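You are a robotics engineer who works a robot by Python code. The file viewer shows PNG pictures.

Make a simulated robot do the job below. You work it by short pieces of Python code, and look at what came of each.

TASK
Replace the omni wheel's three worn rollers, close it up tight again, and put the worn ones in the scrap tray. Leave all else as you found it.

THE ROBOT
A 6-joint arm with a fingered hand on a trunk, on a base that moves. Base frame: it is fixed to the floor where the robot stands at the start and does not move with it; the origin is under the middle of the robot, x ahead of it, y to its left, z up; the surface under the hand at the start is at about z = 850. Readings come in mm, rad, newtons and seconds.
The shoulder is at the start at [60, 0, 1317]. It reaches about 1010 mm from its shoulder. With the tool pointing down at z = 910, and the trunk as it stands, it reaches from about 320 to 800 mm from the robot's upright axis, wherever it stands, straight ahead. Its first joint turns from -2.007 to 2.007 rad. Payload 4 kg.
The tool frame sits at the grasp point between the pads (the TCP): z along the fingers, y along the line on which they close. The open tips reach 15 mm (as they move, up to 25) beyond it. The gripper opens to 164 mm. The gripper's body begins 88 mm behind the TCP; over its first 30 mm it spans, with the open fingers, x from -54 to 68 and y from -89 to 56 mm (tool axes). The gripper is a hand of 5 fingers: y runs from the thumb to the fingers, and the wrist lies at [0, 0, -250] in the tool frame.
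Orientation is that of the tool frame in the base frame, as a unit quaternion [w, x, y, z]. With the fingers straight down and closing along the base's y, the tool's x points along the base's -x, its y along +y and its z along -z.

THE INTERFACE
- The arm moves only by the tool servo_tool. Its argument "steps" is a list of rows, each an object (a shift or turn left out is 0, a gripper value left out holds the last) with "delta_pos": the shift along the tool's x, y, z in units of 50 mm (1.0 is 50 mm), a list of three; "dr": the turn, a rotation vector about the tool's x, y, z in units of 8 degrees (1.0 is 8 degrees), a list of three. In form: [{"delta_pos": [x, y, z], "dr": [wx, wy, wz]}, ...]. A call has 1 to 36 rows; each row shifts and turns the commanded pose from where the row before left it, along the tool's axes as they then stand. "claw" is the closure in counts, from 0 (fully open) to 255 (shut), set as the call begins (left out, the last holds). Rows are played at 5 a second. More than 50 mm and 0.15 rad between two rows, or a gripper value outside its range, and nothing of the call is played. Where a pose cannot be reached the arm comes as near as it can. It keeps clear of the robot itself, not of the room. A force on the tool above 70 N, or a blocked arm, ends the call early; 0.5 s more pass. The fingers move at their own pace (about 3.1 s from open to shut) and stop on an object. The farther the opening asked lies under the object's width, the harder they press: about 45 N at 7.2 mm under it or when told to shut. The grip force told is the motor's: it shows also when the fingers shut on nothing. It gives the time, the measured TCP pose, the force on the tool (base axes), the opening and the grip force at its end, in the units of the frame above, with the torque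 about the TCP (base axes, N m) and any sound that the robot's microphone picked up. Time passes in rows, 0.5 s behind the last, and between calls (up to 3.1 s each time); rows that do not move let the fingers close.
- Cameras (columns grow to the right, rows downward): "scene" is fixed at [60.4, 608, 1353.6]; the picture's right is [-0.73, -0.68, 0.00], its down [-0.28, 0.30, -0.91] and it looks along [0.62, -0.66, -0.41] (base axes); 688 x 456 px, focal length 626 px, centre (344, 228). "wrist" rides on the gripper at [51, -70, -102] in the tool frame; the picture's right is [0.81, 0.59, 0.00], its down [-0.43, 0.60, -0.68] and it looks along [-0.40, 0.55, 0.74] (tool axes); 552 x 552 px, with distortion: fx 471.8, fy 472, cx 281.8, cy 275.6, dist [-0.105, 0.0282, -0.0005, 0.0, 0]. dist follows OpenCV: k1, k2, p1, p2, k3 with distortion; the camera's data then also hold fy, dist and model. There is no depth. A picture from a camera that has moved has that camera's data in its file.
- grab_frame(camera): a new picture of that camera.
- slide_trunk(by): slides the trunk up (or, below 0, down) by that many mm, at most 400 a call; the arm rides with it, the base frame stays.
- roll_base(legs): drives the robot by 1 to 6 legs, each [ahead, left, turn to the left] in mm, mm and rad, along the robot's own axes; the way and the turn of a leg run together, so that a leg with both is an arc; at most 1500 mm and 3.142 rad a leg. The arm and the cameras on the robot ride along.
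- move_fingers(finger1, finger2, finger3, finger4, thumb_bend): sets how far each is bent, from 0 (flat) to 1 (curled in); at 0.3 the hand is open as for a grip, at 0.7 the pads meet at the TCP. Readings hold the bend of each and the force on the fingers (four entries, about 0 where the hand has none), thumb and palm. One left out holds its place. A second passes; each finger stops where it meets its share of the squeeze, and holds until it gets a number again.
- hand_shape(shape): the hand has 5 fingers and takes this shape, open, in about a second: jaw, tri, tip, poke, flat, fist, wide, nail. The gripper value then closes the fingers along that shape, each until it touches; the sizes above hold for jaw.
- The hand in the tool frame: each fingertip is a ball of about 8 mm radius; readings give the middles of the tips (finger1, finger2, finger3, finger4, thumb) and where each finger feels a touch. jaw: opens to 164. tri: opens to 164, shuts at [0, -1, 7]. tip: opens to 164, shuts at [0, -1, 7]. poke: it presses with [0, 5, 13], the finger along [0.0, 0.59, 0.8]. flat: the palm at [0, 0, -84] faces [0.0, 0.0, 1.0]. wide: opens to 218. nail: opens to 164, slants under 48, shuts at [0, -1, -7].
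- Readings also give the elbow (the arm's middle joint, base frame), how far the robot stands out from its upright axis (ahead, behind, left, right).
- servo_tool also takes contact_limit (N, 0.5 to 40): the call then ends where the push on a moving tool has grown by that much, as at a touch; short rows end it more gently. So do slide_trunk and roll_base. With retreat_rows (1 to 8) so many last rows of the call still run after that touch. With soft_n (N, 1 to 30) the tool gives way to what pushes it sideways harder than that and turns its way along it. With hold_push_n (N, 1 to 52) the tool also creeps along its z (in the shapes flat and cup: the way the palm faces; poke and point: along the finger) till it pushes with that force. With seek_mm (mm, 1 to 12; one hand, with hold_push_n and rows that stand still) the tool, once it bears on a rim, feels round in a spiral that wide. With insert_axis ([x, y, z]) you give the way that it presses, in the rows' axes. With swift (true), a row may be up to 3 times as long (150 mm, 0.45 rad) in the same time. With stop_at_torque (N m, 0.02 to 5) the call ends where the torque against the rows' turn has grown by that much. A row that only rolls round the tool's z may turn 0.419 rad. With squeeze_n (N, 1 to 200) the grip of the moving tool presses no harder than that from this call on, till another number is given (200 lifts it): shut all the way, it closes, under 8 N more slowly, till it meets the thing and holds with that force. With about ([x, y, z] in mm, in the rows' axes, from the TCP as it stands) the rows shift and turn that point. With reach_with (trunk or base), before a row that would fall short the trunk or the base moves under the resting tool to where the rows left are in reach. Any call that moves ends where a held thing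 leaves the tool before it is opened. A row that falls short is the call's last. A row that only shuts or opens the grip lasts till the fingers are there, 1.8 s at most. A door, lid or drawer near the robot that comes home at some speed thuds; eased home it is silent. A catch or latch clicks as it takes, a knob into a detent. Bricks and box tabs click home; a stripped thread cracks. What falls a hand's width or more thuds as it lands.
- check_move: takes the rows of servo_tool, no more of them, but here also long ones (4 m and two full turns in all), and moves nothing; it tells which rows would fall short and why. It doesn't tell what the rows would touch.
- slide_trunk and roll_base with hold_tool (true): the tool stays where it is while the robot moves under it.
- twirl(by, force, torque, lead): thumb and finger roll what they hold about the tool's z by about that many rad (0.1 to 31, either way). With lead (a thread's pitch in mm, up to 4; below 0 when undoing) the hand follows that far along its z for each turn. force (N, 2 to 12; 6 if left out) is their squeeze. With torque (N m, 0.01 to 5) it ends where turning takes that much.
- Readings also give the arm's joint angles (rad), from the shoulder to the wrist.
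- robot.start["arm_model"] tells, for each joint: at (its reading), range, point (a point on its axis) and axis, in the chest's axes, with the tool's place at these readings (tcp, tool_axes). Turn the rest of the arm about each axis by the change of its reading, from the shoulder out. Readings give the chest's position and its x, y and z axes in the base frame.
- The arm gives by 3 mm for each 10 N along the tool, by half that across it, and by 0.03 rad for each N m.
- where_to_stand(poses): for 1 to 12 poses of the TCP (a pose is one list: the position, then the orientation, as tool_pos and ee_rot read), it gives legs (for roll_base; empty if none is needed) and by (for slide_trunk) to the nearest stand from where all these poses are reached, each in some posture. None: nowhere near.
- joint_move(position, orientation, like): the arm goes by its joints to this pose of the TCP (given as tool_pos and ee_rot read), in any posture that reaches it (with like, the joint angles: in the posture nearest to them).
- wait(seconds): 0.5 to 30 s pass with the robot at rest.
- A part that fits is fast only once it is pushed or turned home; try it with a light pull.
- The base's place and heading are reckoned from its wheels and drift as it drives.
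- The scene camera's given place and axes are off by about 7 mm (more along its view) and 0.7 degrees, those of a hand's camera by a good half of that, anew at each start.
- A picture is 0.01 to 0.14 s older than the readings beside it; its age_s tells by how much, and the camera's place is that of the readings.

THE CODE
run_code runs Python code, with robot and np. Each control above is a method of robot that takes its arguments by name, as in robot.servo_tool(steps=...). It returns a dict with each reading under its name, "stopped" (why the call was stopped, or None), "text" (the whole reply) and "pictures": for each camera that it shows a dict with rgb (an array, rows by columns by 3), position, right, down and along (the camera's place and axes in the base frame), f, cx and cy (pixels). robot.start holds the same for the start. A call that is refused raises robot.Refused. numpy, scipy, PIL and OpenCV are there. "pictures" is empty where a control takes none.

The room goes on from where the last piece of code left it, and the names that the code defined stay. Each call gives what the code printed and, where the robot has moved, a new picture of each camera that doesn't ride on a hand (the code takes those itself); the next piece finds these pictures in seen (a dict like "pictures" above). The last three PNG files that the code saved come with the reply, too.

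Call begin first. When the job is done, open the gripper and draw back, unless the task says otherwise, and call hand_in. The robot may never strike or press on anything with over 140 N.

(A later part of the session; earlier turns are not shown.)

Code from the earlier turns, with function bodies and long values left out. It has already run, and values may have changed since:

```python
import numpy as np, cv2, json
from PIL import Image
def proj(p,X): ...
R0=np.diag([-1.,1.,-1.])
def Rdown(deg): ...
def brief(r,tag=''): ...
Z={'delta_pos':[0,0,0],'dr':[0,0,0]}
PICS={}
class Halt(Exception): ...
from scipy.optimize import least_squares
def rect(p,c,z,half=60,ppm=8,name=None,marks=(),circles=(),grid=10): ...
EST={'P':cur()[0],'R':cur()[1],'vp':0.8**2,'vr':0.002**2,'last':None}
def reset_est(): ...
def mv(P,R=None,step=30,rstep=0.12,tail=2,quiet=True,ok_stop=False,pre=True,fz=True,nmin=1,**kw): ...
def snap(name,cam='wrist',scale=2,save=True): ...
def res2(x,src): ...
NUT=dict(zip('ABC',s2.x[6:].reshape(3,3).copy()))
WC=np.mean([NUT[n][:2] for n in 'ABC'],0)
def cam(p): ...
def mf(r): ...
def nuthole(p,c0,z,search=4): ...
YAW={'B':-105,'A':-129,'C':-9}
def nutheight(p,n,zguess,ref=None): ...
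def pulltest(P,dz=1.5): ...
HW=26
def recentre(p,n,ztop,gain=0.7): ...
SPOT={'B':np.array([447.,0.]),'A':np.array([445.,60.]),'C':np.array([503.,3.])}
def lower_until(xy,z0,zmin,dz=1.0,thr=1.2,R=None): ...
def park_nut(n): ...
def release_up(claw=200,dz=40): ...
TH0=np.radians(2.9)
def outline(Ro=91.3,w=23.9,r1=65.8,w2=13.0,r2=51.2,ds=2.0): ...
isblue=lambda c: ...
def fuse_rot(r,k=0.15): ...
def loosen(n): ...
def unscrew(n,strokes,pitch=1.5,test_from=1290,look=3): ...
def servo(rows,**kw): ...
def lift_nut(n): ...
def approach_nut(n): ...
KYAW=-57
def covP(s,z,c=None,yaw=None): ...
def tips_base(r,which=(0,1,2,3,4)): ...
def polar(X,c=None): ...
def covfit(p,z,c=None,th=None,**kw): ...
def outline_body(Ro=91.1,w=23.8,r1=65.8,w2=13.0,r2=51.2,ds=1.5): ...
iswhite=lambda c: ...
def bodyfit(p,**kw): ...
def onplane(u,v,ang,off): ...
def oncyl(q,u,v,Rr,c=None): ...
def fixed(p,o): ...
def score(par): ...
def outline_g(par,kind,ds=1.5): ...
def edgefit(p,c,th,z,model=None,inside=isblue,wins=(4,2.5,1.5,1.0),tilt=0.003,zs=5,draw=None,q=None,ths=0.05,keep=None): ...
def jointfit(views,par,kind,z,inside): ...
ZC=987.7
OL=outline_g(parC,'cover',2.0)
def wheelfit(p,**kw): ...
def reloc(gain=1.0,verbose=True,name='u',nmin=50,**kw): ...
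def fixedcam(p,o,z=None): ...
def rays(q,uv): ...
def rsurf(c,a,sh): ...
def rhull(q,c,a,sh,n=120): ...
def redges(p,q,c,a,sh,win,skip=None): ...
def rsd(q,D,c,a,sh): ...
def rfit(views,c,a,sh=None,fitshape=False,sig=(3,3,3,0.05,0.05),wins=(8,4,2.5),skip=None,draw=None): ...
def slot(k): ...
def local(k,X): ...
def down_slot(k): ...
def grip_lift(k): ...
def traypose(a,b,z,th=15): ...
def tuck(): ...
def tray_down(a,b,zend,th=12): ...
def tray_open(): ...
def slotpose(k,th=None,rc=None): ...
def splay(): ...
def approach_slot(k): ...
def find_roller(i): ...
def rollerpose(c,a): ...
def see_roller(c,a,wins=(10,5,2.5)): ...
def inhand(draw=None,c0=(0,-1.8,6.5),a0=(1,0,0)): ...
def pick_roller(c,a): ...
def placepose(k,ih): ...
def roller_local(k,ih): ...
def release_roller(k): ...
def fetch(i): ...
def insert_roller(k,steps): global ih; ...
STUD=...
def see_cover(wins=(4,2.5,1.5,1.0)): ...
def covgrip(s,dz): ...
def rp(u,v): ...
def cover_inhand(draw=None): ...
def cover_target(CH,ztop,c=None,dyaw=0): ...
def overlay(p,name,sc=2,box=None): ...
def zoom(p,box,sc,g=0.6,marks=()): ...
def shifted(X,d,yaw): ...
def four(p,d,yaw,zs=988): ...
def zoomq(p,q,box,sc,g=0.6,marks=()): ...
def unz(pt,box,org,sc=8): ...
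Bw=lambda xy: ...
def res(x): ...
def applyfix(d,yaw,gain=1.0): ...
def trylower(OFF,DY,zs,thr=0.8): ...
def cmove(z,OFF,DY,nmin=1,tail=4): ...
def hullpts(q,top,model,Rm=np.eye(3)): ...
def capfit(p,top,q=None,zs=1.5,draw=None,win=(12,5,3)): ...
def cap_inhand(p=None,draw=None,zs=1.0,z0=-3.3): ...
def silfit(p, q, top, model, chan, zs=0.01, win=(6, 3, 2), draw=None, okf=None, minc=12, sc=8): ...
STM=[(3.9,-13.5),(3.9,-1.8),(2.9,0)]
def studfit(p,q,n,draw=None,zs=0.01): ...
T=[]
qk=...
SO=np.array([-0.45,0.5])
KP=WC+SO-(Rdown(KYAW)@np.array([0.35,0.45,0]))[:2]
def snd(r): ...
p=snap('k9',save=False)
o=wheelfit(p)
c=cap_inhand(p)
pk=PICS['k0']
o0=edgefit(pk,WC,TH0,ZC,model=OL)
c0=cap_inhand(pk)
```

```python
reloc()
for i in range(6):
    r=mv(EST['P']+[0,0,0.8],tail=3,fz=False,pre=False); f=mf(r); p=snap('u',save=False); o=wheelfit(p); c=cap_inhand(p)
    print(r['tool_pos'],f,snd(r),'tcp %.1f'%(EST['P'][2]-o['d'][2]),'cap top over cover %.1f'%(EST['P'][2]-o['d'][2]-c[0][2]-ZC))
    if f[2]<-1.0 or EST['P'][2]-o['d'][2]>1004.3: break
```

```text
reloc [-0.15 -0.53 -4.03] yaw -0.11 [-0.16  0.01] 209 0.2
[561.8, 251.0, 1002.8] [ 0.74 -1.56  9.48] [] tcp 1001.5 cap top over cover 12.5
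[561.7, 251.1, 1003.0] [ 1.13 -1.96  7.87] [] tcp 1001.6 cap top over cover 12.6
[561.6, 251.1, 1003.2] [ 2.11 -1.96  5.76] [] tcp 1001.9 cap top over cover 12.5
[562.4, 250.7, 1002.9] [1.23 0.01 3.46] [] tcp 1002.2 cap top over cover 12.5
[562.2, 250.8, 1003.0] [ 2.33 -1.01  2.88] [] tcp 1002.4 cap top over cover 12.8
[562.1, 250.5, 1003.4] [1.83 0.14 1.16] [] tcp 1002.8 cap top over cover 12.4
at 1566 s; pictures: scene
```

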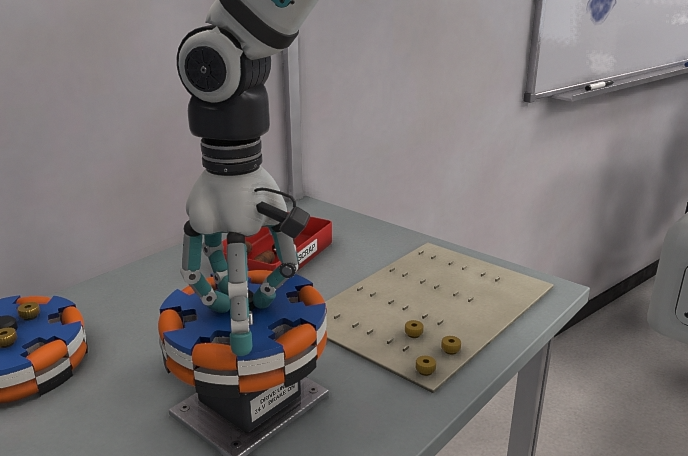

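```python
for i in range(5):
    r=mv(EST['P']+[0,0,0.7],tail=3,fz=False,pre=False); f=mf(r); p=snap('u',save=False); o=wheelfit(p); c=cap_inhand(p)
    hc=EST['P'][2]-o['d'][2]-c[0][2]-ZC
    print(r['tool_pos'],f,snd(r),'tcp %.1f'%(EST['P'][2]-o['d'][2]),'cap top over cover %.1f'%hc)
    if f[2]<-1.2 or hc>13.6: break
```

```text
[560.8, 251.0, 1003.1] [ 2.67 -1.1   0.44] [] tcp 1002.8 cap top over cover 12.8
[561.1, 251.0, 1003.4] [ 0.95 -1.36 -1.65] [] tcp 1003.0 cap top over cover 12.8
at 1569 s; pictures: scene
```

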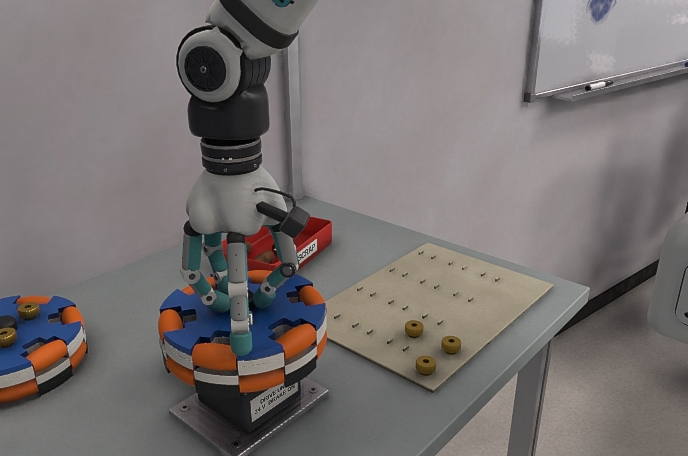

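```python
for i in range(6):
    r=mv(EST['P']-[0,0,1.0],tail=3,fz=False,pre=False); f=mf(r); print(r['tool_pos'],f,snd(r))
    if f[2]>6: break
r=mv(EST['P']+[0,0,2.0],tail=3,fz=False,pre=False); print(mf(r))
r=servo([Z]*5,claw=205); print(mf(r),r['finger forces'],r['gripper_width'])
r=mv(EST['P']+[0,0,3],tail=2,fz=False,pre=False); print(mf(r),r['finger forces'])
r=mv(EST['P']+[0,0,15],step=4,tail=2,fz=False,pre=False); print(mf(r),r['finger forces'])
r=mv(EST['P']+[0,0,25],step=10,tail=2,fz=False,claw=170); reset_est(); reloc()
p=snap('k10'); o=wheelfit(p); qk=fixedcam(p,o,ZC); print(capfit(p,np.r_[WC+SO,ZC+12.5],q=qk,zs=20))
```

```text
[560.9, 251.1, 1003.2] [ 2.   -2.13 -0.88] []
[561.0, 250.9, 1002.9] [ 2.22 -0.54  1.63] []
[561.1, 250.9, 1002.6] [1.72 0.3  5.05] []
[561.3, 251.2, 1001.7] [1.49 0.28 5.63] []
[561.4, 251.2, 1001.3] [1.17 0.04 7.73] []
[1.19 0.6  5.83]
[1.02 0.51 1.4 ] [0.0, 3.9, 1.0, 0.0, 3.1, 0.0] 33.8
[1.43 0.86 1.62] [0.0, 2.1, 0.4, 0.0, 1.2, 0.0]
mv STOP t 1581.0 pos [559.7, 250.6, 1010.5] yaw -56.6 F [0.3, 0.5, 0.0] M [0.0, -0.02, 0.01] w 31.1 g 0.0 stop stopped in row 4: the held thing left the tool; the commanded pose is now the measured one
    ["joints allow a turn about the tool's z of: [3.142, -2.793]", 'stopped in row 4: the held thing left the tool; the commanded pose is now the measured one']
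Traceback (most recent call last):
  File "code110", line 7, in <module>
    r=mv(EST['P']+[0,0,15],step=4,tail=2,fz=False,pre=False); print(mf(r),r['finger forces'])
  File "code17", line 30, in mv
    raise Halt(r['text'])
Halt: time: 1581.0
tool_pos: [559.7, 250.6, 1010.5]
ee_rot: [-0.001, 0.474, 0.88, 0.001]
contact_force: [0.3, 0.5, 0.0]
moment: [0.0, -0.02, 0.01]
gripper_width: 31.1
grip_force: 0.0
shape: tip
bend: [0.0, 0.62, 0.62, 0.0, 0.62]
finger forces: [0.0, 0.1, 0.1, 0.0, 0.1, 0.0]
fingertips: [[112.5, -37.5, -10.3], [13.9, 19.6, 7.4], [-14.6, 19.2, 6.7], [-110.2, -35.8, -9.0], [-0.1, -23.2, 7.5]]
joint angles: [-0.459, 0.721, 0.0, 1.705, 0.007, 0.714, -0.129]
elbow: [294.8, 114.6, 1540.1]
joints allow a turn about the tool's z of: [3.142, -2.793]
trunk travel left (down, up): [-831.0, 159.0]
robot x, y, heading: [1.8, 1.5, 0.001]
stands out: [627.0, 308.0, 337.0, 308.0]
chest position: [3.0, 3.4, 1303.0]
chest axes: [[1.0, 0.0, -0.0017], [0.0, 1.0, -0.0019], [0.0017, 0.0019, 1.0]]
stopped in row 4: the held thing left the tool; the commanded pose is now the measured one
at 1581 s; pictures: scene
```

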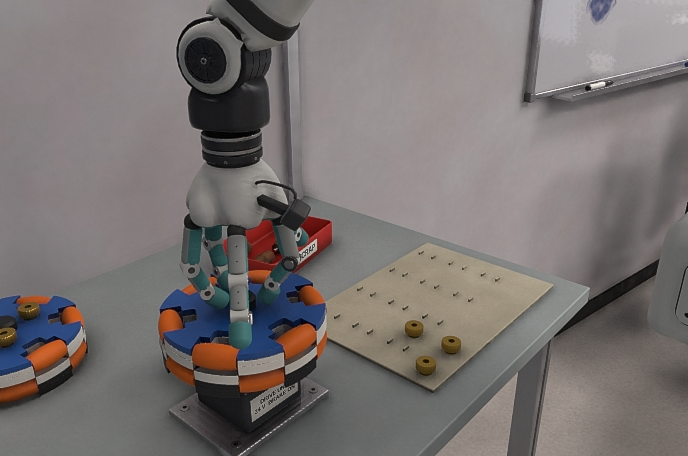

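```python
r=servo([Z]*4,claw=185); reloc()
p=snap('k10',save=False); o=wheelfit(p); qk=fixedcam(p,o,ZC); print(capfit(p,np.r_[WC+SO,ZC+12.5],q=qk,zs=20))
r=mv(np.r_[WC,1035],step=10,tail=3,fz=False,claw=160); reloc()
p=snap('k11'); o=wheelfit(p); qk=fixedcam(p,o,ZC)
# height by bearing, with the cap's axis taken on the shaft
def capheight(p,qk):
    c=capfit(p,np.r_[WC+SO,ZC+12.5],q=qk,zs=0.01)[0]; C=qk['position']; u=(WC+SO)-C[:2]; L=np.linalg.norm(u); u/=L; d=c[:2]-(WC+SO)
    return 12.5+(d@u)/(L/(C[2]-c[2])), d@[-u[1],u[0]]
print(capheight(p,qk))
for k in ('k0','d0','d3','d6','c0','c3'):
    try:
        pk=PICS[k]; ok_=edgefit(pk,WC,TH0,ZC,model=OL); print(k,capheight(pk,fixedcam(pk,ok_,ZC)))
    except Exception as e: print(k,'-')
```

```text
reloc [ 0.42  0.15 -0.16] yaw 0.13 [-0.08 -0.08] 224 0.17
(array([ 560.26,  251.58, 1001.8 ]), 77, 0.39)
reloc [-0.2  -0.53 -0.32] yaw 0.04 [-0.02 -0.03] 254 0.13
(np.float64(13.531619026749711), np.float64(0.2615285778415933))
k0 (np.float64(13.621476587220279), np.float64(-0.6989607031725285))
d0 (np.float64(14.631403810409758), np.float64(0.1341090770532814))
d3 (np.float64(12.64193886328573), np.float64(0.5508812881555982))
d6 (np.float64(14.350353312671448), np.float64(-0.4604448272025916))
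c0 (np.float64(14.021744286123024), np.float64(0.47427930437057003))
c3 (np.float64(14.85343660482869), np.float64(0.17179307045930695))
at 1584 s; pictures: scene, k11.png
```

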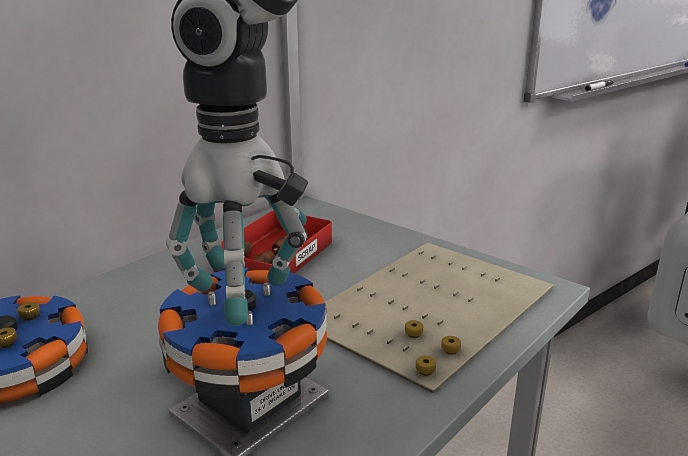

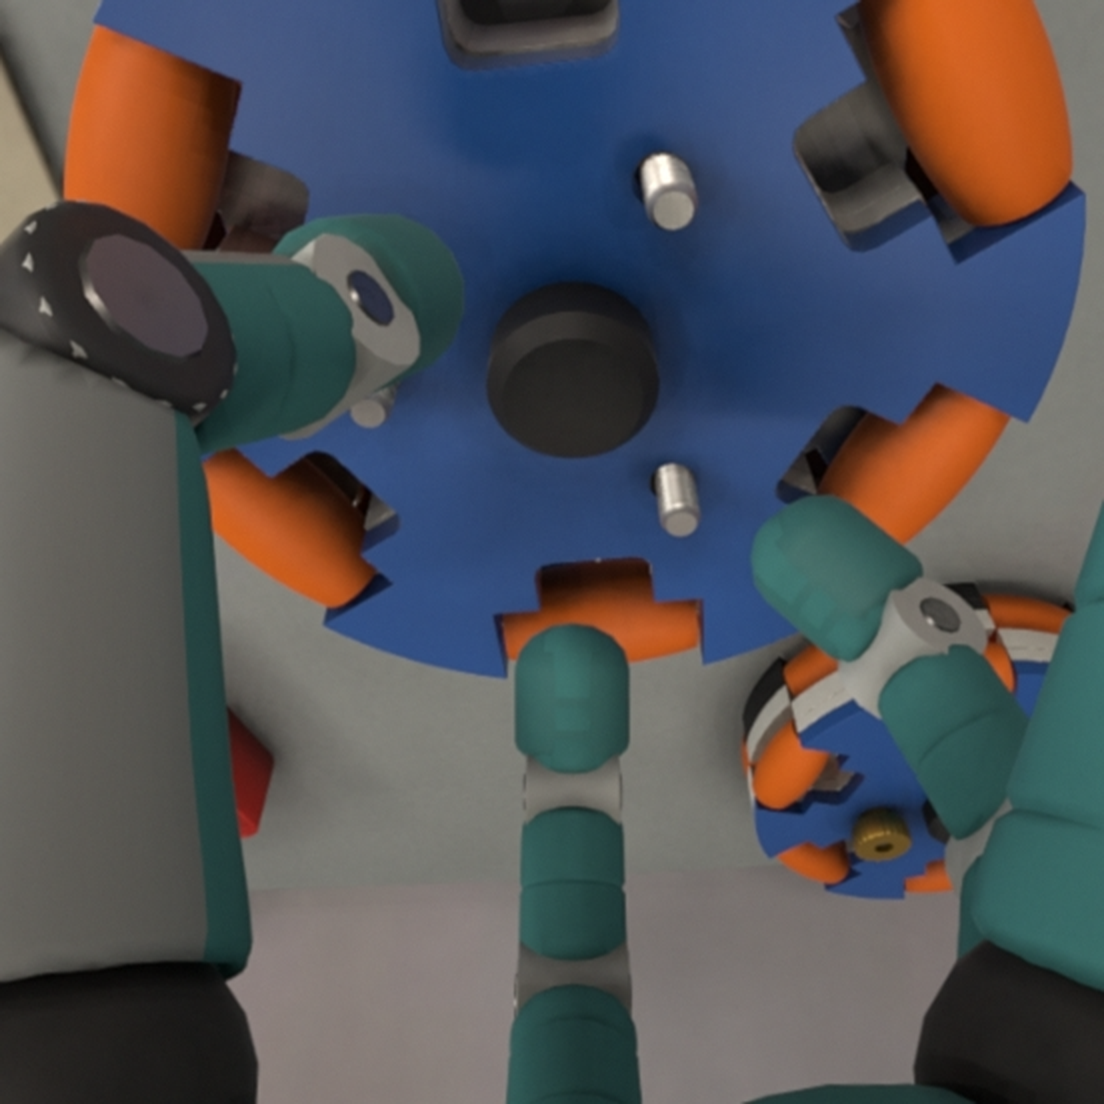

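```python
r=servo([Z]*6,claw=240); print(r['fingertips'])
r=mv(np.r_[WC+SO,1020],step=6,tail=3,fz=False); reloc()
z=1020
for i in range(14):
    z-=1.0; r=mv(np.r_[WC+SO,z],tail=3,fz=False,pre=False); f=mf(r); print(z,r['tool_pos'],f,snd(r))
    if f[2]>14: break
r=mv(np.r_[WC+SO,1035],step=6,tail=3,fz=False); r=servo([Z]*6,claw=160); reloc(); r=mv(np.r_[WC,1035],tail=3,fz=False)
p=snap('k12',save=False); o=wheelfit(p); print(capheight(p,fixedcam(p,o,ZC)))
```

```text
[[111.0, -36.6, -8.9], [8.1, 9.7, 6.7], [-8.3, 10.7, 6.7], [-111.2, -36.2, -9.4], [-0.1, -14.0, 5.4]]
reloc [ 0.23  0.03 -0.59] yaw 0.01 [ 0.01 -0.04] 247 0.15
1019.0 [563.2, 250.7, 1019.1] [-0.17  0.52  0.99] []
1018.0 [563.4, 251.1, 1019.1] [-0.09  0.24  1.41] []
1017.0 [563.2, 250.8, 1018.8] [0.7  0.12 2.01] []
1016.0 [563.3, 251.0, 1018.7] [0.68 0.95 5.13] []
1015.0 [561.9, 251.2, 1018.2] [0.47 1.14 6.67] []
1014.0 [561.8, 251.3, 1018.0] [0.94 1.93 9.03] []
1013.0 [563.3, 251.1, 1019.4] [ 0.71  1.23 10.35] []
1012.0 [562.2, 251.4, 1017.9] [ 0.35  1.19 12.  ] []
1011.0 [562.2, 251.6, 1017.9] [ 0.09  1.4  13.6 ] []
1010.0 [562.2, 251.8, 1018.1] [ 0.11  1.38 16.02] []
reloc [-0.74  0.26  0.15] yaw 0.0 [-0.   -0.02] 255 0.13
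(np.float64(13.522250990662844), np.float64(0.2627165293909972))
at 1601 s; pictures: scene
```

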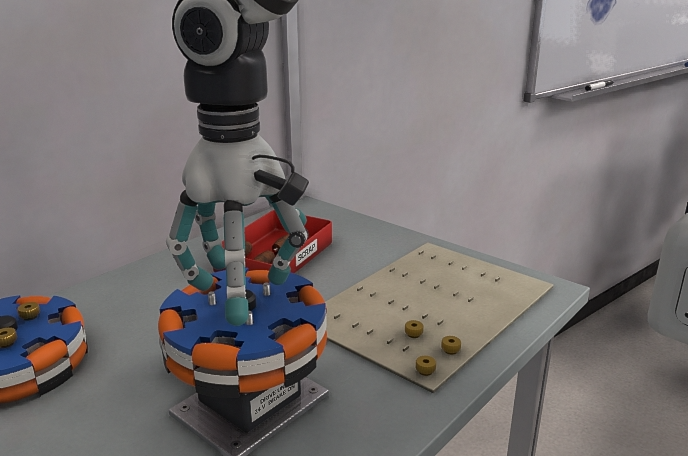

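```python
def nut_inhand(p=None,z=-2.0):
    p=p or snap('u',save=False); pp=dict(p); pp['est']=(np.zeros(3),R0.copy())
    o=nuthole(pp,np.zeros(2),z,search=3.5)
    return None if o is None else (R0.T@np.r_[o[0],z],round(float(o[1]),2),round(float(o[2]),2))
def pick_nut(n):
    r=mv(np.r_[EST['P'][:2],1065],step=15,tail=0,fz=False,claw=185)
    r=mv(np.r_[SPOT[n],1065],Rdown(-90),step=25,tail=1,fz=False)
    r=mv(np.r_[SPOT[n],915],step=25,tail=3); reset_est()
    c=SPOT[n].copy()
    for z in (895,882):
        o=nuthole(snap('u',save=False),c,871,search=5); print('hole',o[:3]); c=o[0]
        r=mv(np.r_[c,z],Rdown(-90),step=8,tail=3)
    o=nuthole(snap('u',save=False),c,871,search=4); print('hole',o[:3]); c=o[0]
    for z in (876,873.3):
        r=mv(np.r_[c,z],Rdown(-90),step=3,tail=3,fz=(z>875)); print(z,r['tool_pos'],mf(r),r['finger forces'])
        if np.linalg.norm(mf(r))>1.5: raise Halt('touch')
    r=servo([Z]*3,claw=205); r=servo([Z]*6,claw=240,squeeze_n=12); brief(r); print(r['finger forces'],r['fingertips'])
    P=EST['P'].copy(); r=mv(P+[0,0,8],step=2,tail=0,fz=False); r=mv(P+[0,0,45],step=10,tail=3); brief(r)
    p=snap('n_'+n); print(nut_inhand(p))
pick_nut('B')
```

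```text
hole (array([449.1 ,  -1.23]), np.float64(4.293366717858214), np.float64(0.09109653883266763))
hole (array([447.73,  -0.16]), np.float64(4.173780766501629), np.float64(0.33814756614516156))
hole (array([448.23,  -0.49]), np.float64(4.085426612505711), np.float64(0.35400023214486775))
876 [449.0, 0.0, 876.7] [-0.05 -0.12  0.09] [0.0, 0.1, 0.0, 0.1, 0.0, 0.0]
873.3 [448.5, -1.4, 872.9] [ 0.51 -0.07  0.3 ] [0.0, 0.0, 0.0, 0.0, 0.1, 0.0]
 t 1615.6 pos [448.5, -1.4, 872.8] yaw -90.1 F [-0.3, -0.6, 0.0] M [-0.02, -0.04, -0.01] w 22.4 g 12.2 stop None
    ['mean force: [0.05, -0.09, 0.24]', 'touch: [-, [8.1, 9.9, 5.8], [-7.7, 9.2, 6.6], -, [-0.4, -12.7, 5.9]]', "joints allow a turn about the tool's z of: [2.967, -2.967]"]
[0.0, 6.4, 6.2, 0.0, 10.5, 0.0] [[98.0, -30.9, 1.9], [9.8, 15.1, 6.3], [-10.6, 13.8, 5.9], [-98.2, -32.1, 0.5], [-0.2, -17.9, 5.5]]
 t 1618.2 pos [447.2, -2.1, 919.3] yaw -90.1 F [0.2, 0.3, 0.0] M [-0.02, -0.01, 0.0] w 22.2 g 12.4 stop None
    ['mean force: [0.02, -0.2, -0.48]', 'touch: [-, [8.4, 9.8, 5.9], [-7.7, 9.2, 5.9], -, [-0.3, -12.1, 6.7]]', "joints allow a turn about the tool's z of: [2.967, -2.967]"]
(array([0.87, 0.65, 2.  ]), 3.84, 0.25)
at 1618 s; pictures: scene, n_B.png
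```

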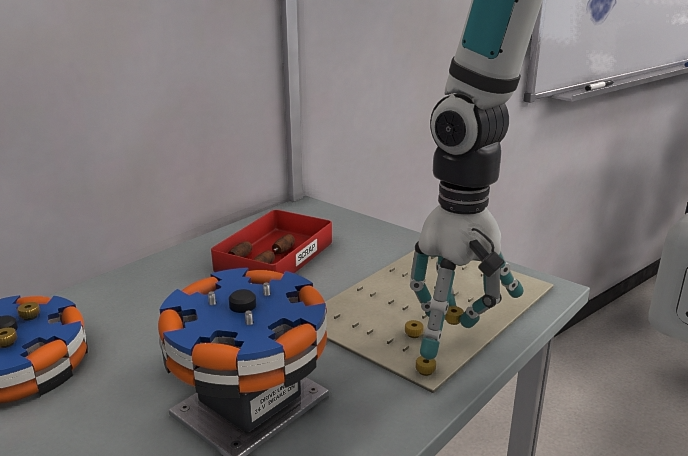

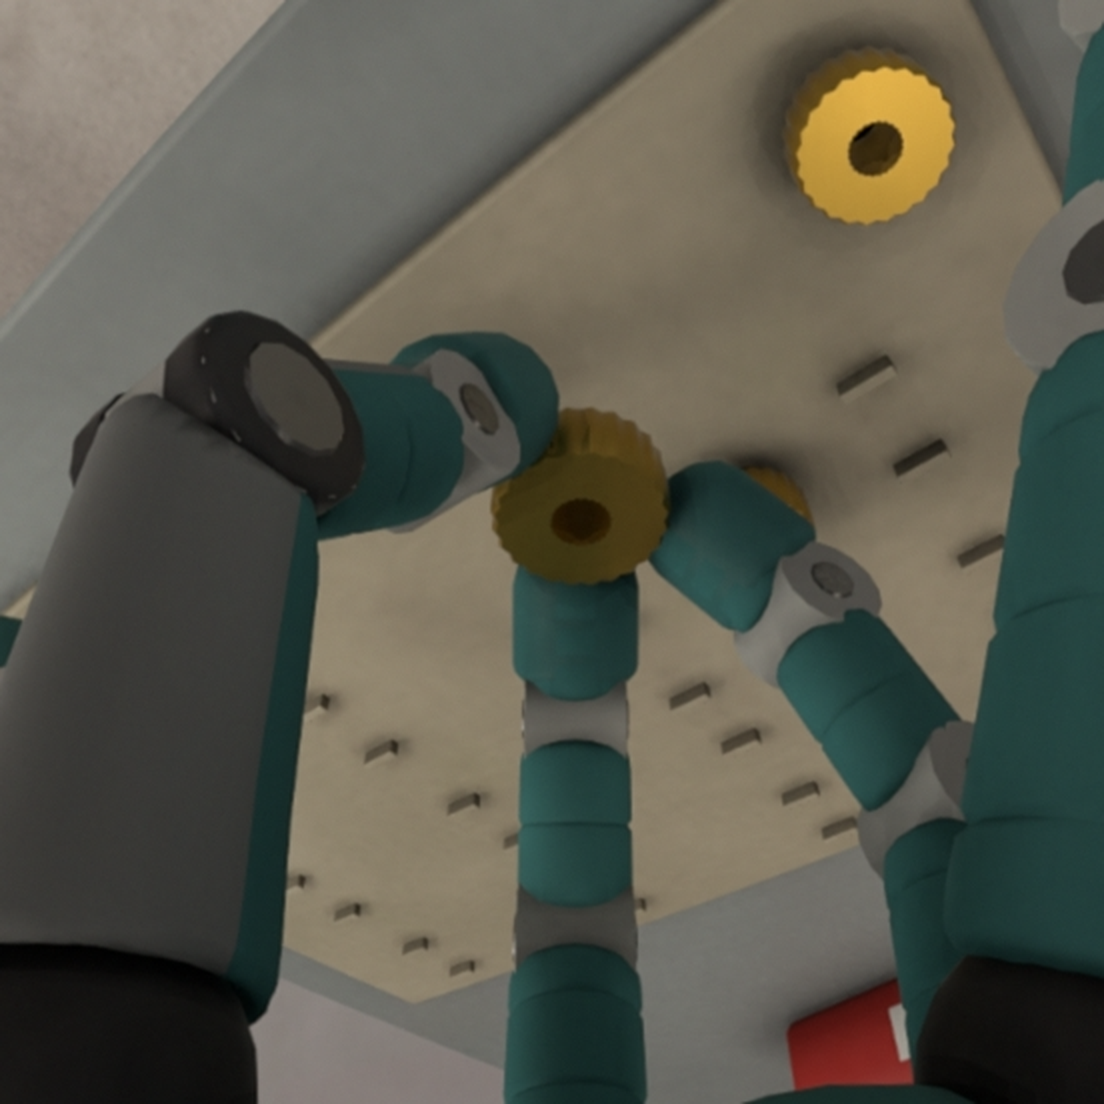

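```python
p=PICS['n_B']; pp=dict(p); pp['est']=(np.zeros(3),R0.copy()); q=cam(pp)
def nutsil(p,q,top,zs=3,draw=None,h=10):
    im=cv2.GaussianBlur(p['rgb'].astype(np.float32),(0,0),0.5); chan=np.clip(100*np.log((im[...,0]+6)/(im[...,2]+6)),20,120)
    return silfit(p,q,top,[(12.5,0),(12.5,-h)],chan,zs=zs,draw=draw,sc=7,win=(7,4,2),minc=25)
for h in (8,10,12):
    s=nutsil(p,q,[0,0,-2],draw=65,h=h,zs=10); print(h,R0.T@s[0],s[1:3])
s=nutsil(p,q,[0,0,-2],draw=65,h=10,zs=10); Image.fromarray(s[3]).save('z.png')
rect(pp,[0,0],-2,half=20,ppm=20,name='r',circles=[([0,0],12.7),([0,0],4.2)],grid=5);
```

```text
8 [ 2.73 -2.17 -1.72] (65, 0.66)
10 [1.24 0.14 0.8 ] (66, 0.47)
12 [-0.57  2.71  3.83] (65, 0.66)
at 1618 s; pictures: z.png, r.png
```

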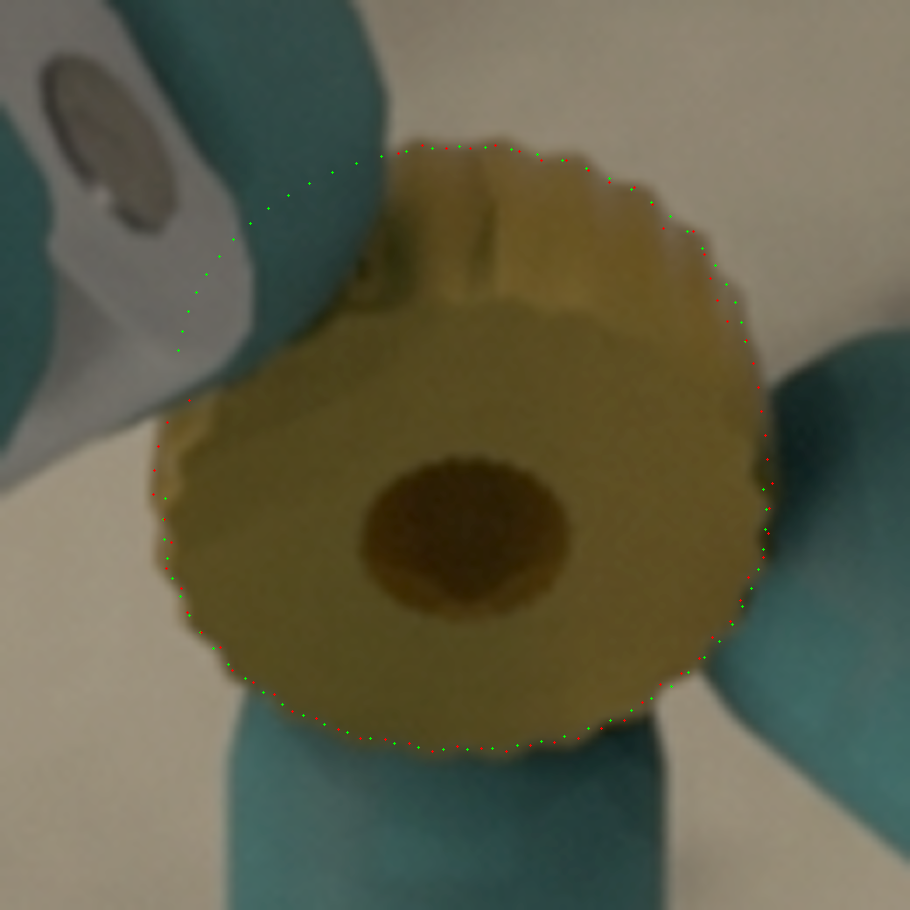

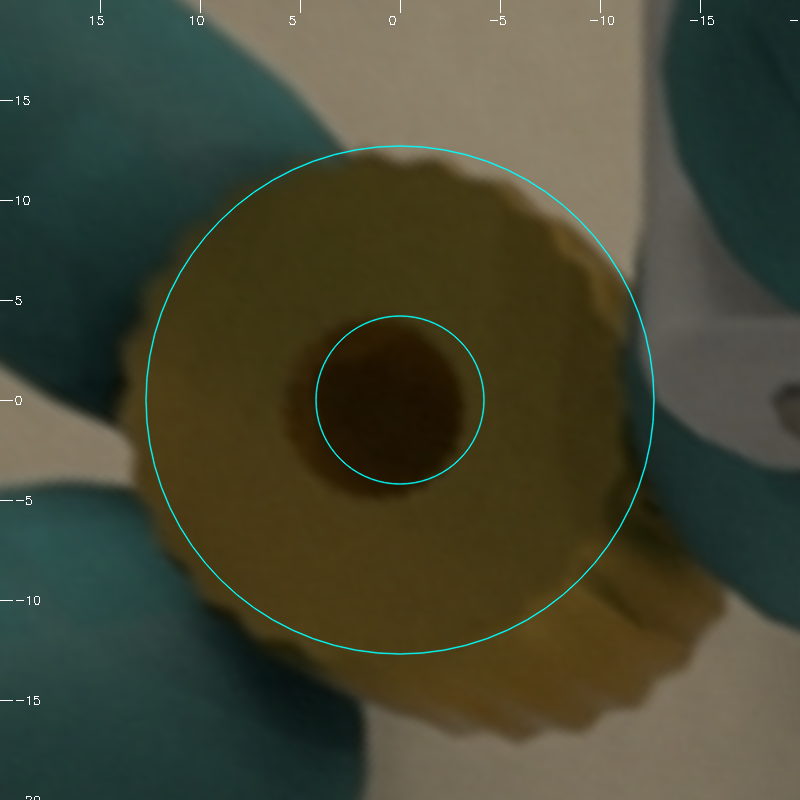

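```python
print(HW,YAW)
SX={n:STUD[n][:2]+SO for n in 'ABC'}
def place_nut(n,inh):
    y=YAW[n]+HW; R=Rdown(y); xy=SX[n]-(R@np.r_[inh[:2],0])[:2]
    r=mv(np.r_[EST['P'][:2],1068],step=25,tail=0,fz=False)
    r=mv(np.r_[xy,1068],R,step=25,tail=3); reloc()
    for z in (1040,1027,1023):
        r=mv(np.r_[xy,z],R,step=7,tail=3,fz=False); fuse_rot(r); print(z,r['tool_pos'],mf(r)); reloc()
        if z==1040:
            p=PICS['u']; o=wheelfit(p); s=studfit(p,fixedcam(p,o,ZC),n); print('stud',s and (s[0][:2]-SX[n],s[1:3]), 'nut',nut_inhand(p,-inh[2]))
    f0=mf(r)[2]
    for z in np.arange(1021,1006,-1.0):
        r=mv(np.r_[xy,z],R,tail=3,fz=False,pre=False); f=mf(r); o=reloc(0.6,verbose=False); print(z,f,o and o['d'],snd(r))
        if f[2]>1.6 or np.hypot(*f[:2])>4: break
    p=snap('n_'+n); print(nut_inhand(p,-inh[2]))
place_nut('B',np.array([0.8,0.65,1.2]))
```

```text
26 {'B': -105, 'A': 15, 'C': -9}
reloc [-0.21  0.49  0.12] yaw 0.45 [0.03 0.06] 140 0.16
1040 [563.5, 212.9, 1039.3] [-0.22  0.25 -0.34]
reloc [-0.67  0.05  0.24] yaw 0.08 [0.04 0.03] 94 0.22
stud (array([-0.26,  0.16]), (32, 0.17)) nut (array([0.3 , 0.38, 1.2 ]), 4.07, 0.11)
1027 [562.3, 215.6, 1028.9] [-0.3   0.17 -0.43]
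reloc [ 1.28 -1.35 -0.87] yaw 0.02 [0.03 0.02] 113 0.16
1023 [563.0, 215.0, 1022.5] [-0.1  -0.08 -0.59]
reloc [ 0.4  -0.09  0.02] yaw 0.03 [0.01 0.03] 114 0.14
1021.0 [ 0.19  0.33 -0.65] [-0.64  0.27  0.33] []
1020.0 [ 0.21  0.03 -0.54] [-0.68  0.27 -0.66] []
1019.0 [ 0.23 -0.06 -0.54] [ 0.44 -0.11  0.66] []
1018.0 [-0.01 -0.18 -0.51] [-0.59  0.25 -0.07] []
1017.0 [-0.29  0.25 -0.57] [-0.16  0.61  0.18] []
1016.0 [ 0.27  0.05 -0.26] [ 0.07 -0.44 -0.58] []
1015.0 [0.97 0.28 1.68] [-0.   -0.19 -0.84] []
(array([0.43, 0.21, 1.2 ]), 3.98, 0.27)
at 1632 s; pictures: scene, n_B.png
```

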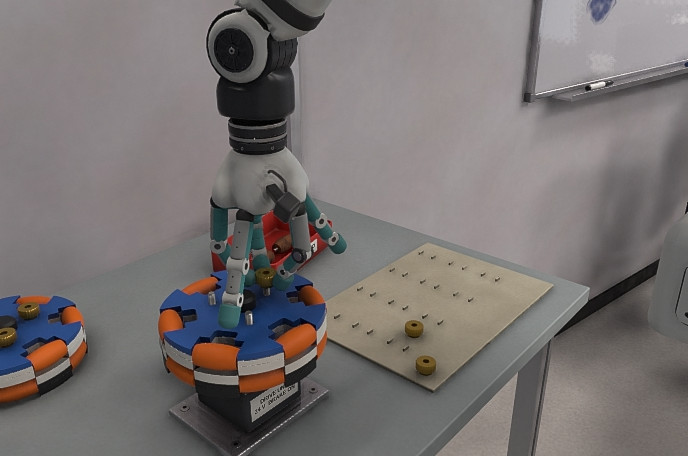

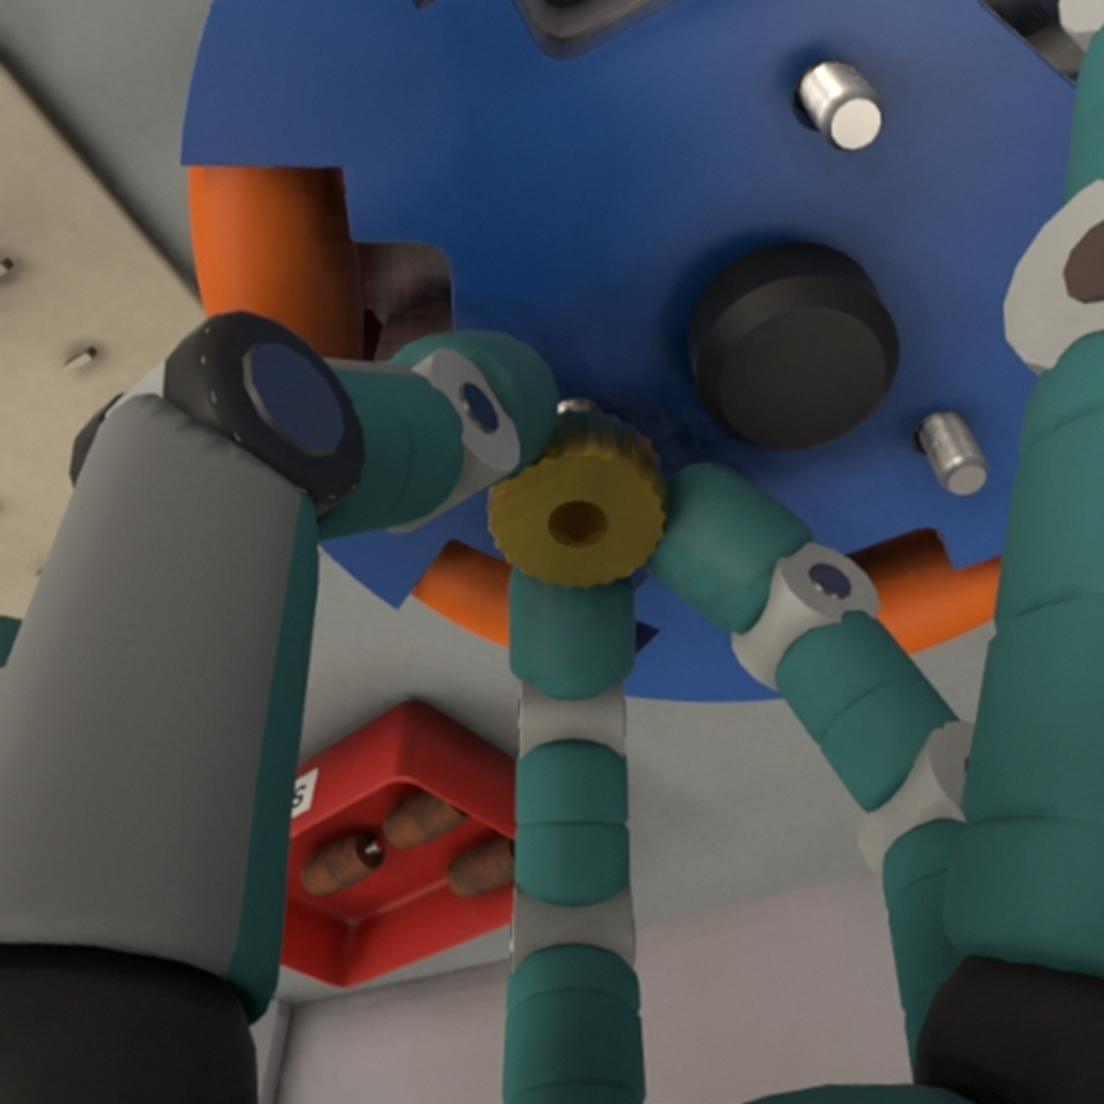

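```python
def truez():
    p=snap('u',save=False); o=wheelfit(p); return (EST['P'][2]-o['d'][2]) if o else None
P=EST['P'].copy()+[0.5,0.4,0]
r=mv(P,tail=3,fz=False,pre=False); print(mf(r),r['moment'],truez())
for i in range(8):
    f=mf(r); P[:2]+=np.clip(0.25*f[:2],-0.4,0.4)
    if f[2]<3: P[2]-=0.9
    r=mv(P,tail=3,fz=False,pre=False); print(P,mf(r),r['moment'],'%.1f'%truez(),snd(r))
    if mf(r)[2]>4: break
```

```text
[ 0.49 -0.64 -0.39] [0.0, 0.01, -0.04] 1014.7095073605084
[ 562.58  214.82 1014.52] [ 0.02  0.02 -0.47] [-0.01, 0.02, 0.01] 1014.8 []
[ 562.59  214.82 1013.62] [ 0.08 -0.35 -0.57] [0.03, -0.03, 0.01] 1013.0 []
[ 562.61  214.74 1012.72] [ 0.14 -0.11 -0.65] [0.02, 0.06, 0.02] 1012.8 []
[ 562.64  214.71 1011.82] [ 0.07 -0.51 -0.53] [-0.01, -0.01, 0.0] 1010.9 []
[ 562.66  214.58 1010.92] [ 0.14 -0.31 -0.26] [0.01, 0.01, -0.03] 1010.7 []
[ 562.7   214.5  1010.02] [ 0.51 -0.21 -0.57] [0.0, -0.02, 0.03] 1010.7 []
[ 562.82  214.45 1009.12] [ 1.12 -0.01 -0.85] [0.03, -0.02, 0.03] 1009.0 []
[ 563.1   214.45 1008.22] [ 0.38 -1.12 -0.61] [-0.01, 0.0, 0.01] 1008.7 []
at 1641 s; pictures: scene
```

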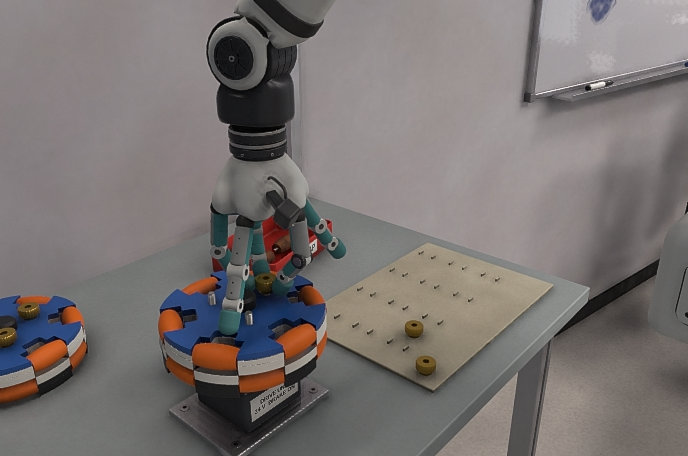

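```python
for i in range(8):
    f=mf(r); P[:2]+=np.clip(0.15*f[:2],-0.3,0.3)
    P[2]-=0.8
    r=mv(P,tail=3,fz=False,pre=False); print(P,mf(r),r['moment'],'%.1f'%truez(),snd(r))
    if mf(r)[2]>2.0: break
p=snap('n_B'); print(nut_inhand(p,-1.2))
```

```text
[ 563.16  214.28 1007.42] [-0.1   1.18  2.28] [0.03, -0.02, -0.02] 1008.4 []
(array([0.86, 0.46, 1.2 ]), 3.86, 0.21)
at 1642 s; pictures: scene, n_B.png
```

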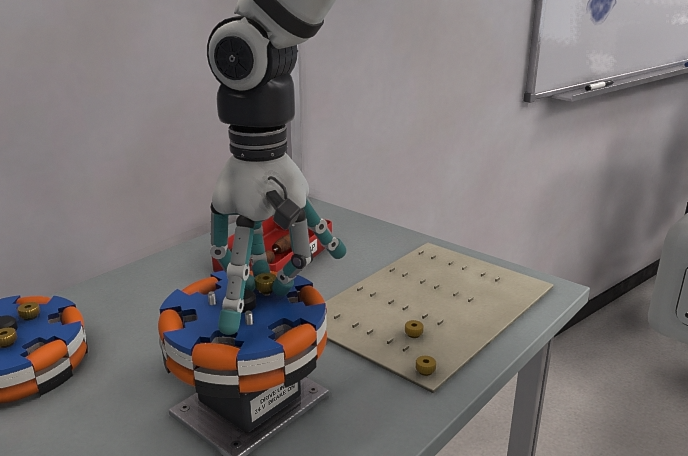

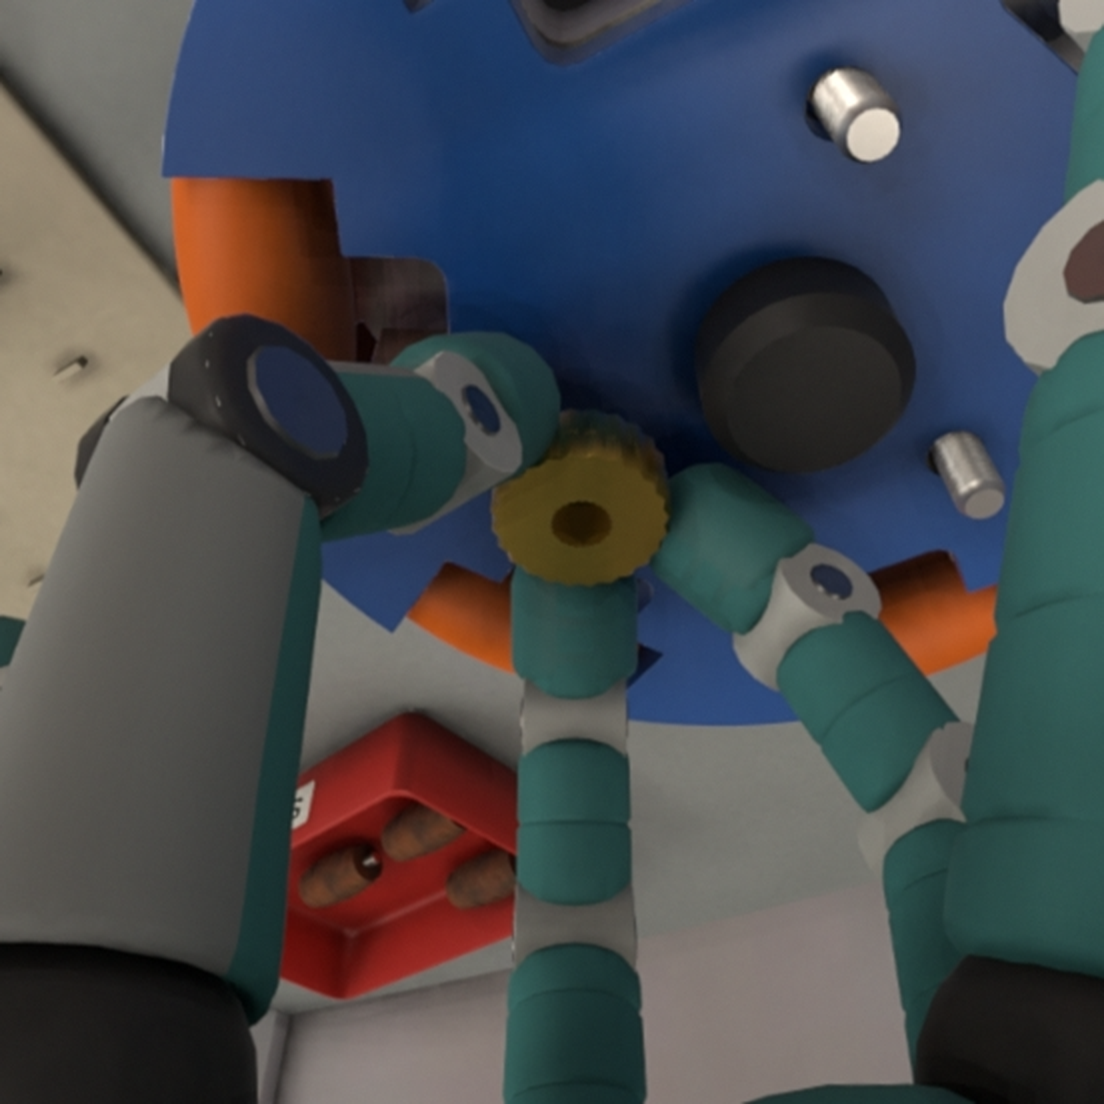

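```python
NUT0={n:NUT[n].copy() for n in NUT}
for n in 'ABC': NUT[n][:2]=SX[n]
TI={'A':0,'B':0,'C':0}; ZN={}
def measure_nut(n,gain=0.7):
    o=reloc(gain,verbose=False)
    if not o: return None,None
    hh=nutheight(PICS['u'],n,ZN[n]+o['d'][2],o['d'][:2]) if False else None
    p=PICS['u']; pp=dict(p); qk=fixedcam(p,o,ZC); pp.pop('est'); pp.update({k:qk[k] for k in ('position','right','down','along')})
    h=nuth(p,qk,n,ZN[n]); return h,o
def nuth(p,qk,n,zg):
    global cam
    old=cam; cam=lambda p_:qk
    try: return nutheight(p,n,zg)
    finally: cam=old
def stroke_in(n,push=0.6,sq=12,first=False):
    y0=YAW[n]; xy=SX[n]
    if not first:
        r=mv(np.r_[xy,ZN[n]+2.0],tail=4,fz=False,pre=False,claw=240,squeeze_n=sq)
    ZN[n]-=0.0; TI[n]+=2*HW
    r=mv(np.r_[xy,(EST['P'][2] if first else ZN[n]+2.0-push)-0.18],Rdown(y0-HW),rstep=0.16,tail=1,fz=False,pre=False); F=r['contact_force']; M=r['moment']; s=snd(r); w=r['gripper_width']
    r=servo([Z]*1,claw=207)
    r=mv(np.r_[xy,ZN[n]+2.0],Rdown(y0+HW),rstep=0.16,tail=1,fz=False,pre=False); fuse_rot(r,0.1)
    return F,M,s,w
ZN['B']=1007.3
for s in range(8):
    F,M,sn,w=stroke_in('B',first=(s==0)); h,o=measure_nut('B')
    print(TI['B'],'F',F,'Mz',M[2],sn,w,'h',h and np.round(h,2),o and o['d'])
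    if h and h[2]<0.25: ZN['B']+=0.5*(h[0]-ZN['B'])
    if abs(M[2])>0.15 or np.linalg.norm(F)>10: break
p=snap('n_B')
```

```text
52 F [-0.9, -1.8, 0.6] Mz 0.02 [] 21.0 h [1008.07    0.16    0.34] [ 0.49  0.43 -0.99]
104 F [-2.3, -1.7, -0.3] Mz 0.01 [] 23.2 h [1007.93   -0.06    0.27] [-0.52  0.24 -1.18]
156 F [1.7, 0.5, 0.7] Mz -0.03 [] 23.0 h [1007.84    0.05    0.27] [ 0.6   0.75 -0.74]
208 F [-1.0, -1.7, 0.7] Mz 0.03 [] 20.9 h [1007.67    0.06    0.3 ] [-0.1  -0.18 -1.17]
260 F [-0.8, -1.8, 1.1] Mz 0.05 [] 21.9 h [1007.69    0.06    0.25] [-0.39 -0.49 -1.28]
312 F [0.9, 1.2, 1.7] Mz 0.03 [] 22.2 h [1007.56    0.08    0.14] [-0.15 -0.11 -1.03]
364 F [2.5, 1.0, 0.6] Mz 0.0 [] 22.3 h [1007.34    0.11    0.17] [ 0.57  0.   -1.22]
416 F [-0.6, -1.1, 2.2] Mz 0.02 [] 22.1 h [1007.21    0.09    0.15] [-0.45 -0.03 -0.77]
at 1695 s; pictures: scene, n_B.png
```

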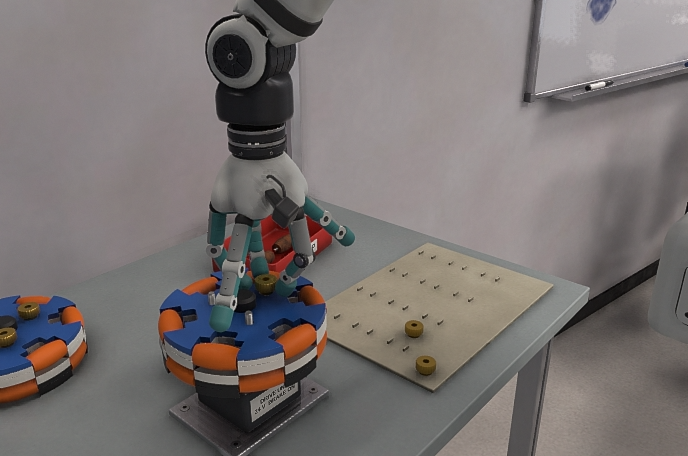

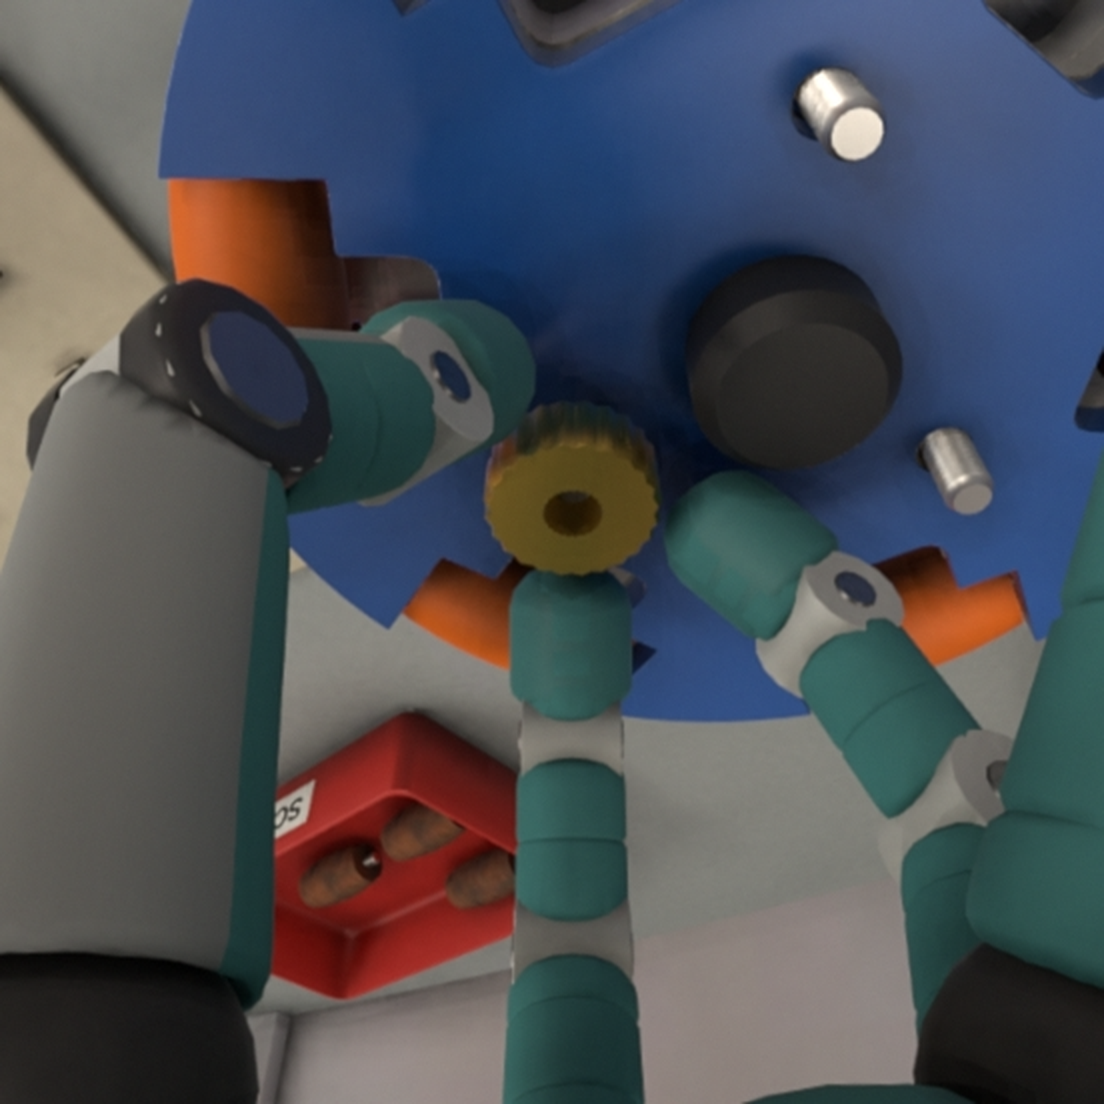

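```python
import time
def run_in(n,strokes,push=0.4):
    t0=time.time()
    for s in range(strokes):
        F,M,sn,w=stroke_in(n,push=push); h,o=measure_nut(n,0.9)
        print(TI[n],'F',F,'Mz',M[2],sn,w,'h',h and np.round(h,2),o and o['d'])
        ZN[n]-=0.14
        if h and h[2]<0.35: ZN[n]+=0.5*(h[0]-ZN[n])
        ZN[n]=max(ZN[n],1003.5)
        if abs(M[2])>0.12 or np.linalg.norm(F)>10 or sn: print('stop'); break
    print('took',time.time()-t0)
run_in('B',14)
```

```text
468 F [0.7, 2.1, -0.1] Mz 0.03 [] 21.2 h [1007.02    0.03    0.16] [-0.15  0.01  0.43]
520 F [-1.9, 0.3, 0.3] Mz 0.04 [] 20.1 h [1006.93   -0.01    0.13] [ 0.17  0.86 -0.72]
572 F [-1.9, -2.4, 0.6] Mz 0.04 [] 21.0 h [1006.73    0.03    0.15] [ 0.47  0.26 -0.57]
624 F [-1.4, -0.6, 0.0] Mz 0.03 [] 22.8 h [1006.59    0.07    0.14] [-0.15 -0.57  0.37]
676 F [1.3, 1.2, 1.0] Mz 0.01 [] 21.2 h [1006.44    0.07    0.16] [ 0.11  1.19 -0.58]
728 F [-1.3, -2.4, 0.5] Mz 0.02 [] 20.7 h [1006.17    0.09    0.13] [-0.32 -1.63  0.21]
780 F [1.2, 0.5, -1.0] Mz 0.02 [] 22.2 h [1006.05    0.14    0.12] [0.48 0.16 0.55]
832 F [-0.5, -1.1, 0.0] Mz 0.05 [] 18.8 h [1005.95    0.13    0.15] [-0.19 -0.33 -0.73]
884 F [0.2, 0.3, 2.0] Mz 0.04 [] 22.0 h [1005.68    0.07    0.16] [ 0.41 -0.1   0.26]
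936 F [-1.3, -1.7, -0.4] Mz 0.04 [] 22.5 h [1005.56    0.08    0.16] [0.3  0.65 0.08]
988 F [-1.1, -1.9, 0.1] Mz 0.03 [] 21.9 h [1005.5     0.13    0.14] [-0.73 -0.73 -0.77]
1040 F [0.1, -0.5, -1.0] Mz 0.07 [] 20.2 h [1005.3     0.18    0.15] [-0.9   0.74  0.27]
1092 F [-1.9, 1.7, 0.1] Mz 0.02 [] 20.7 h [1005.06    0.2     0.15] [0.87 0.24 0.16]
1144 F [-1.3, -1.9, 0.3] Mz 0.01 [] 24.6 h [1004.9     0.06    0.16] [ 0.38 -0.24 -0.67]
took 197.7041015625
at 1792 s; pictures: scene
```

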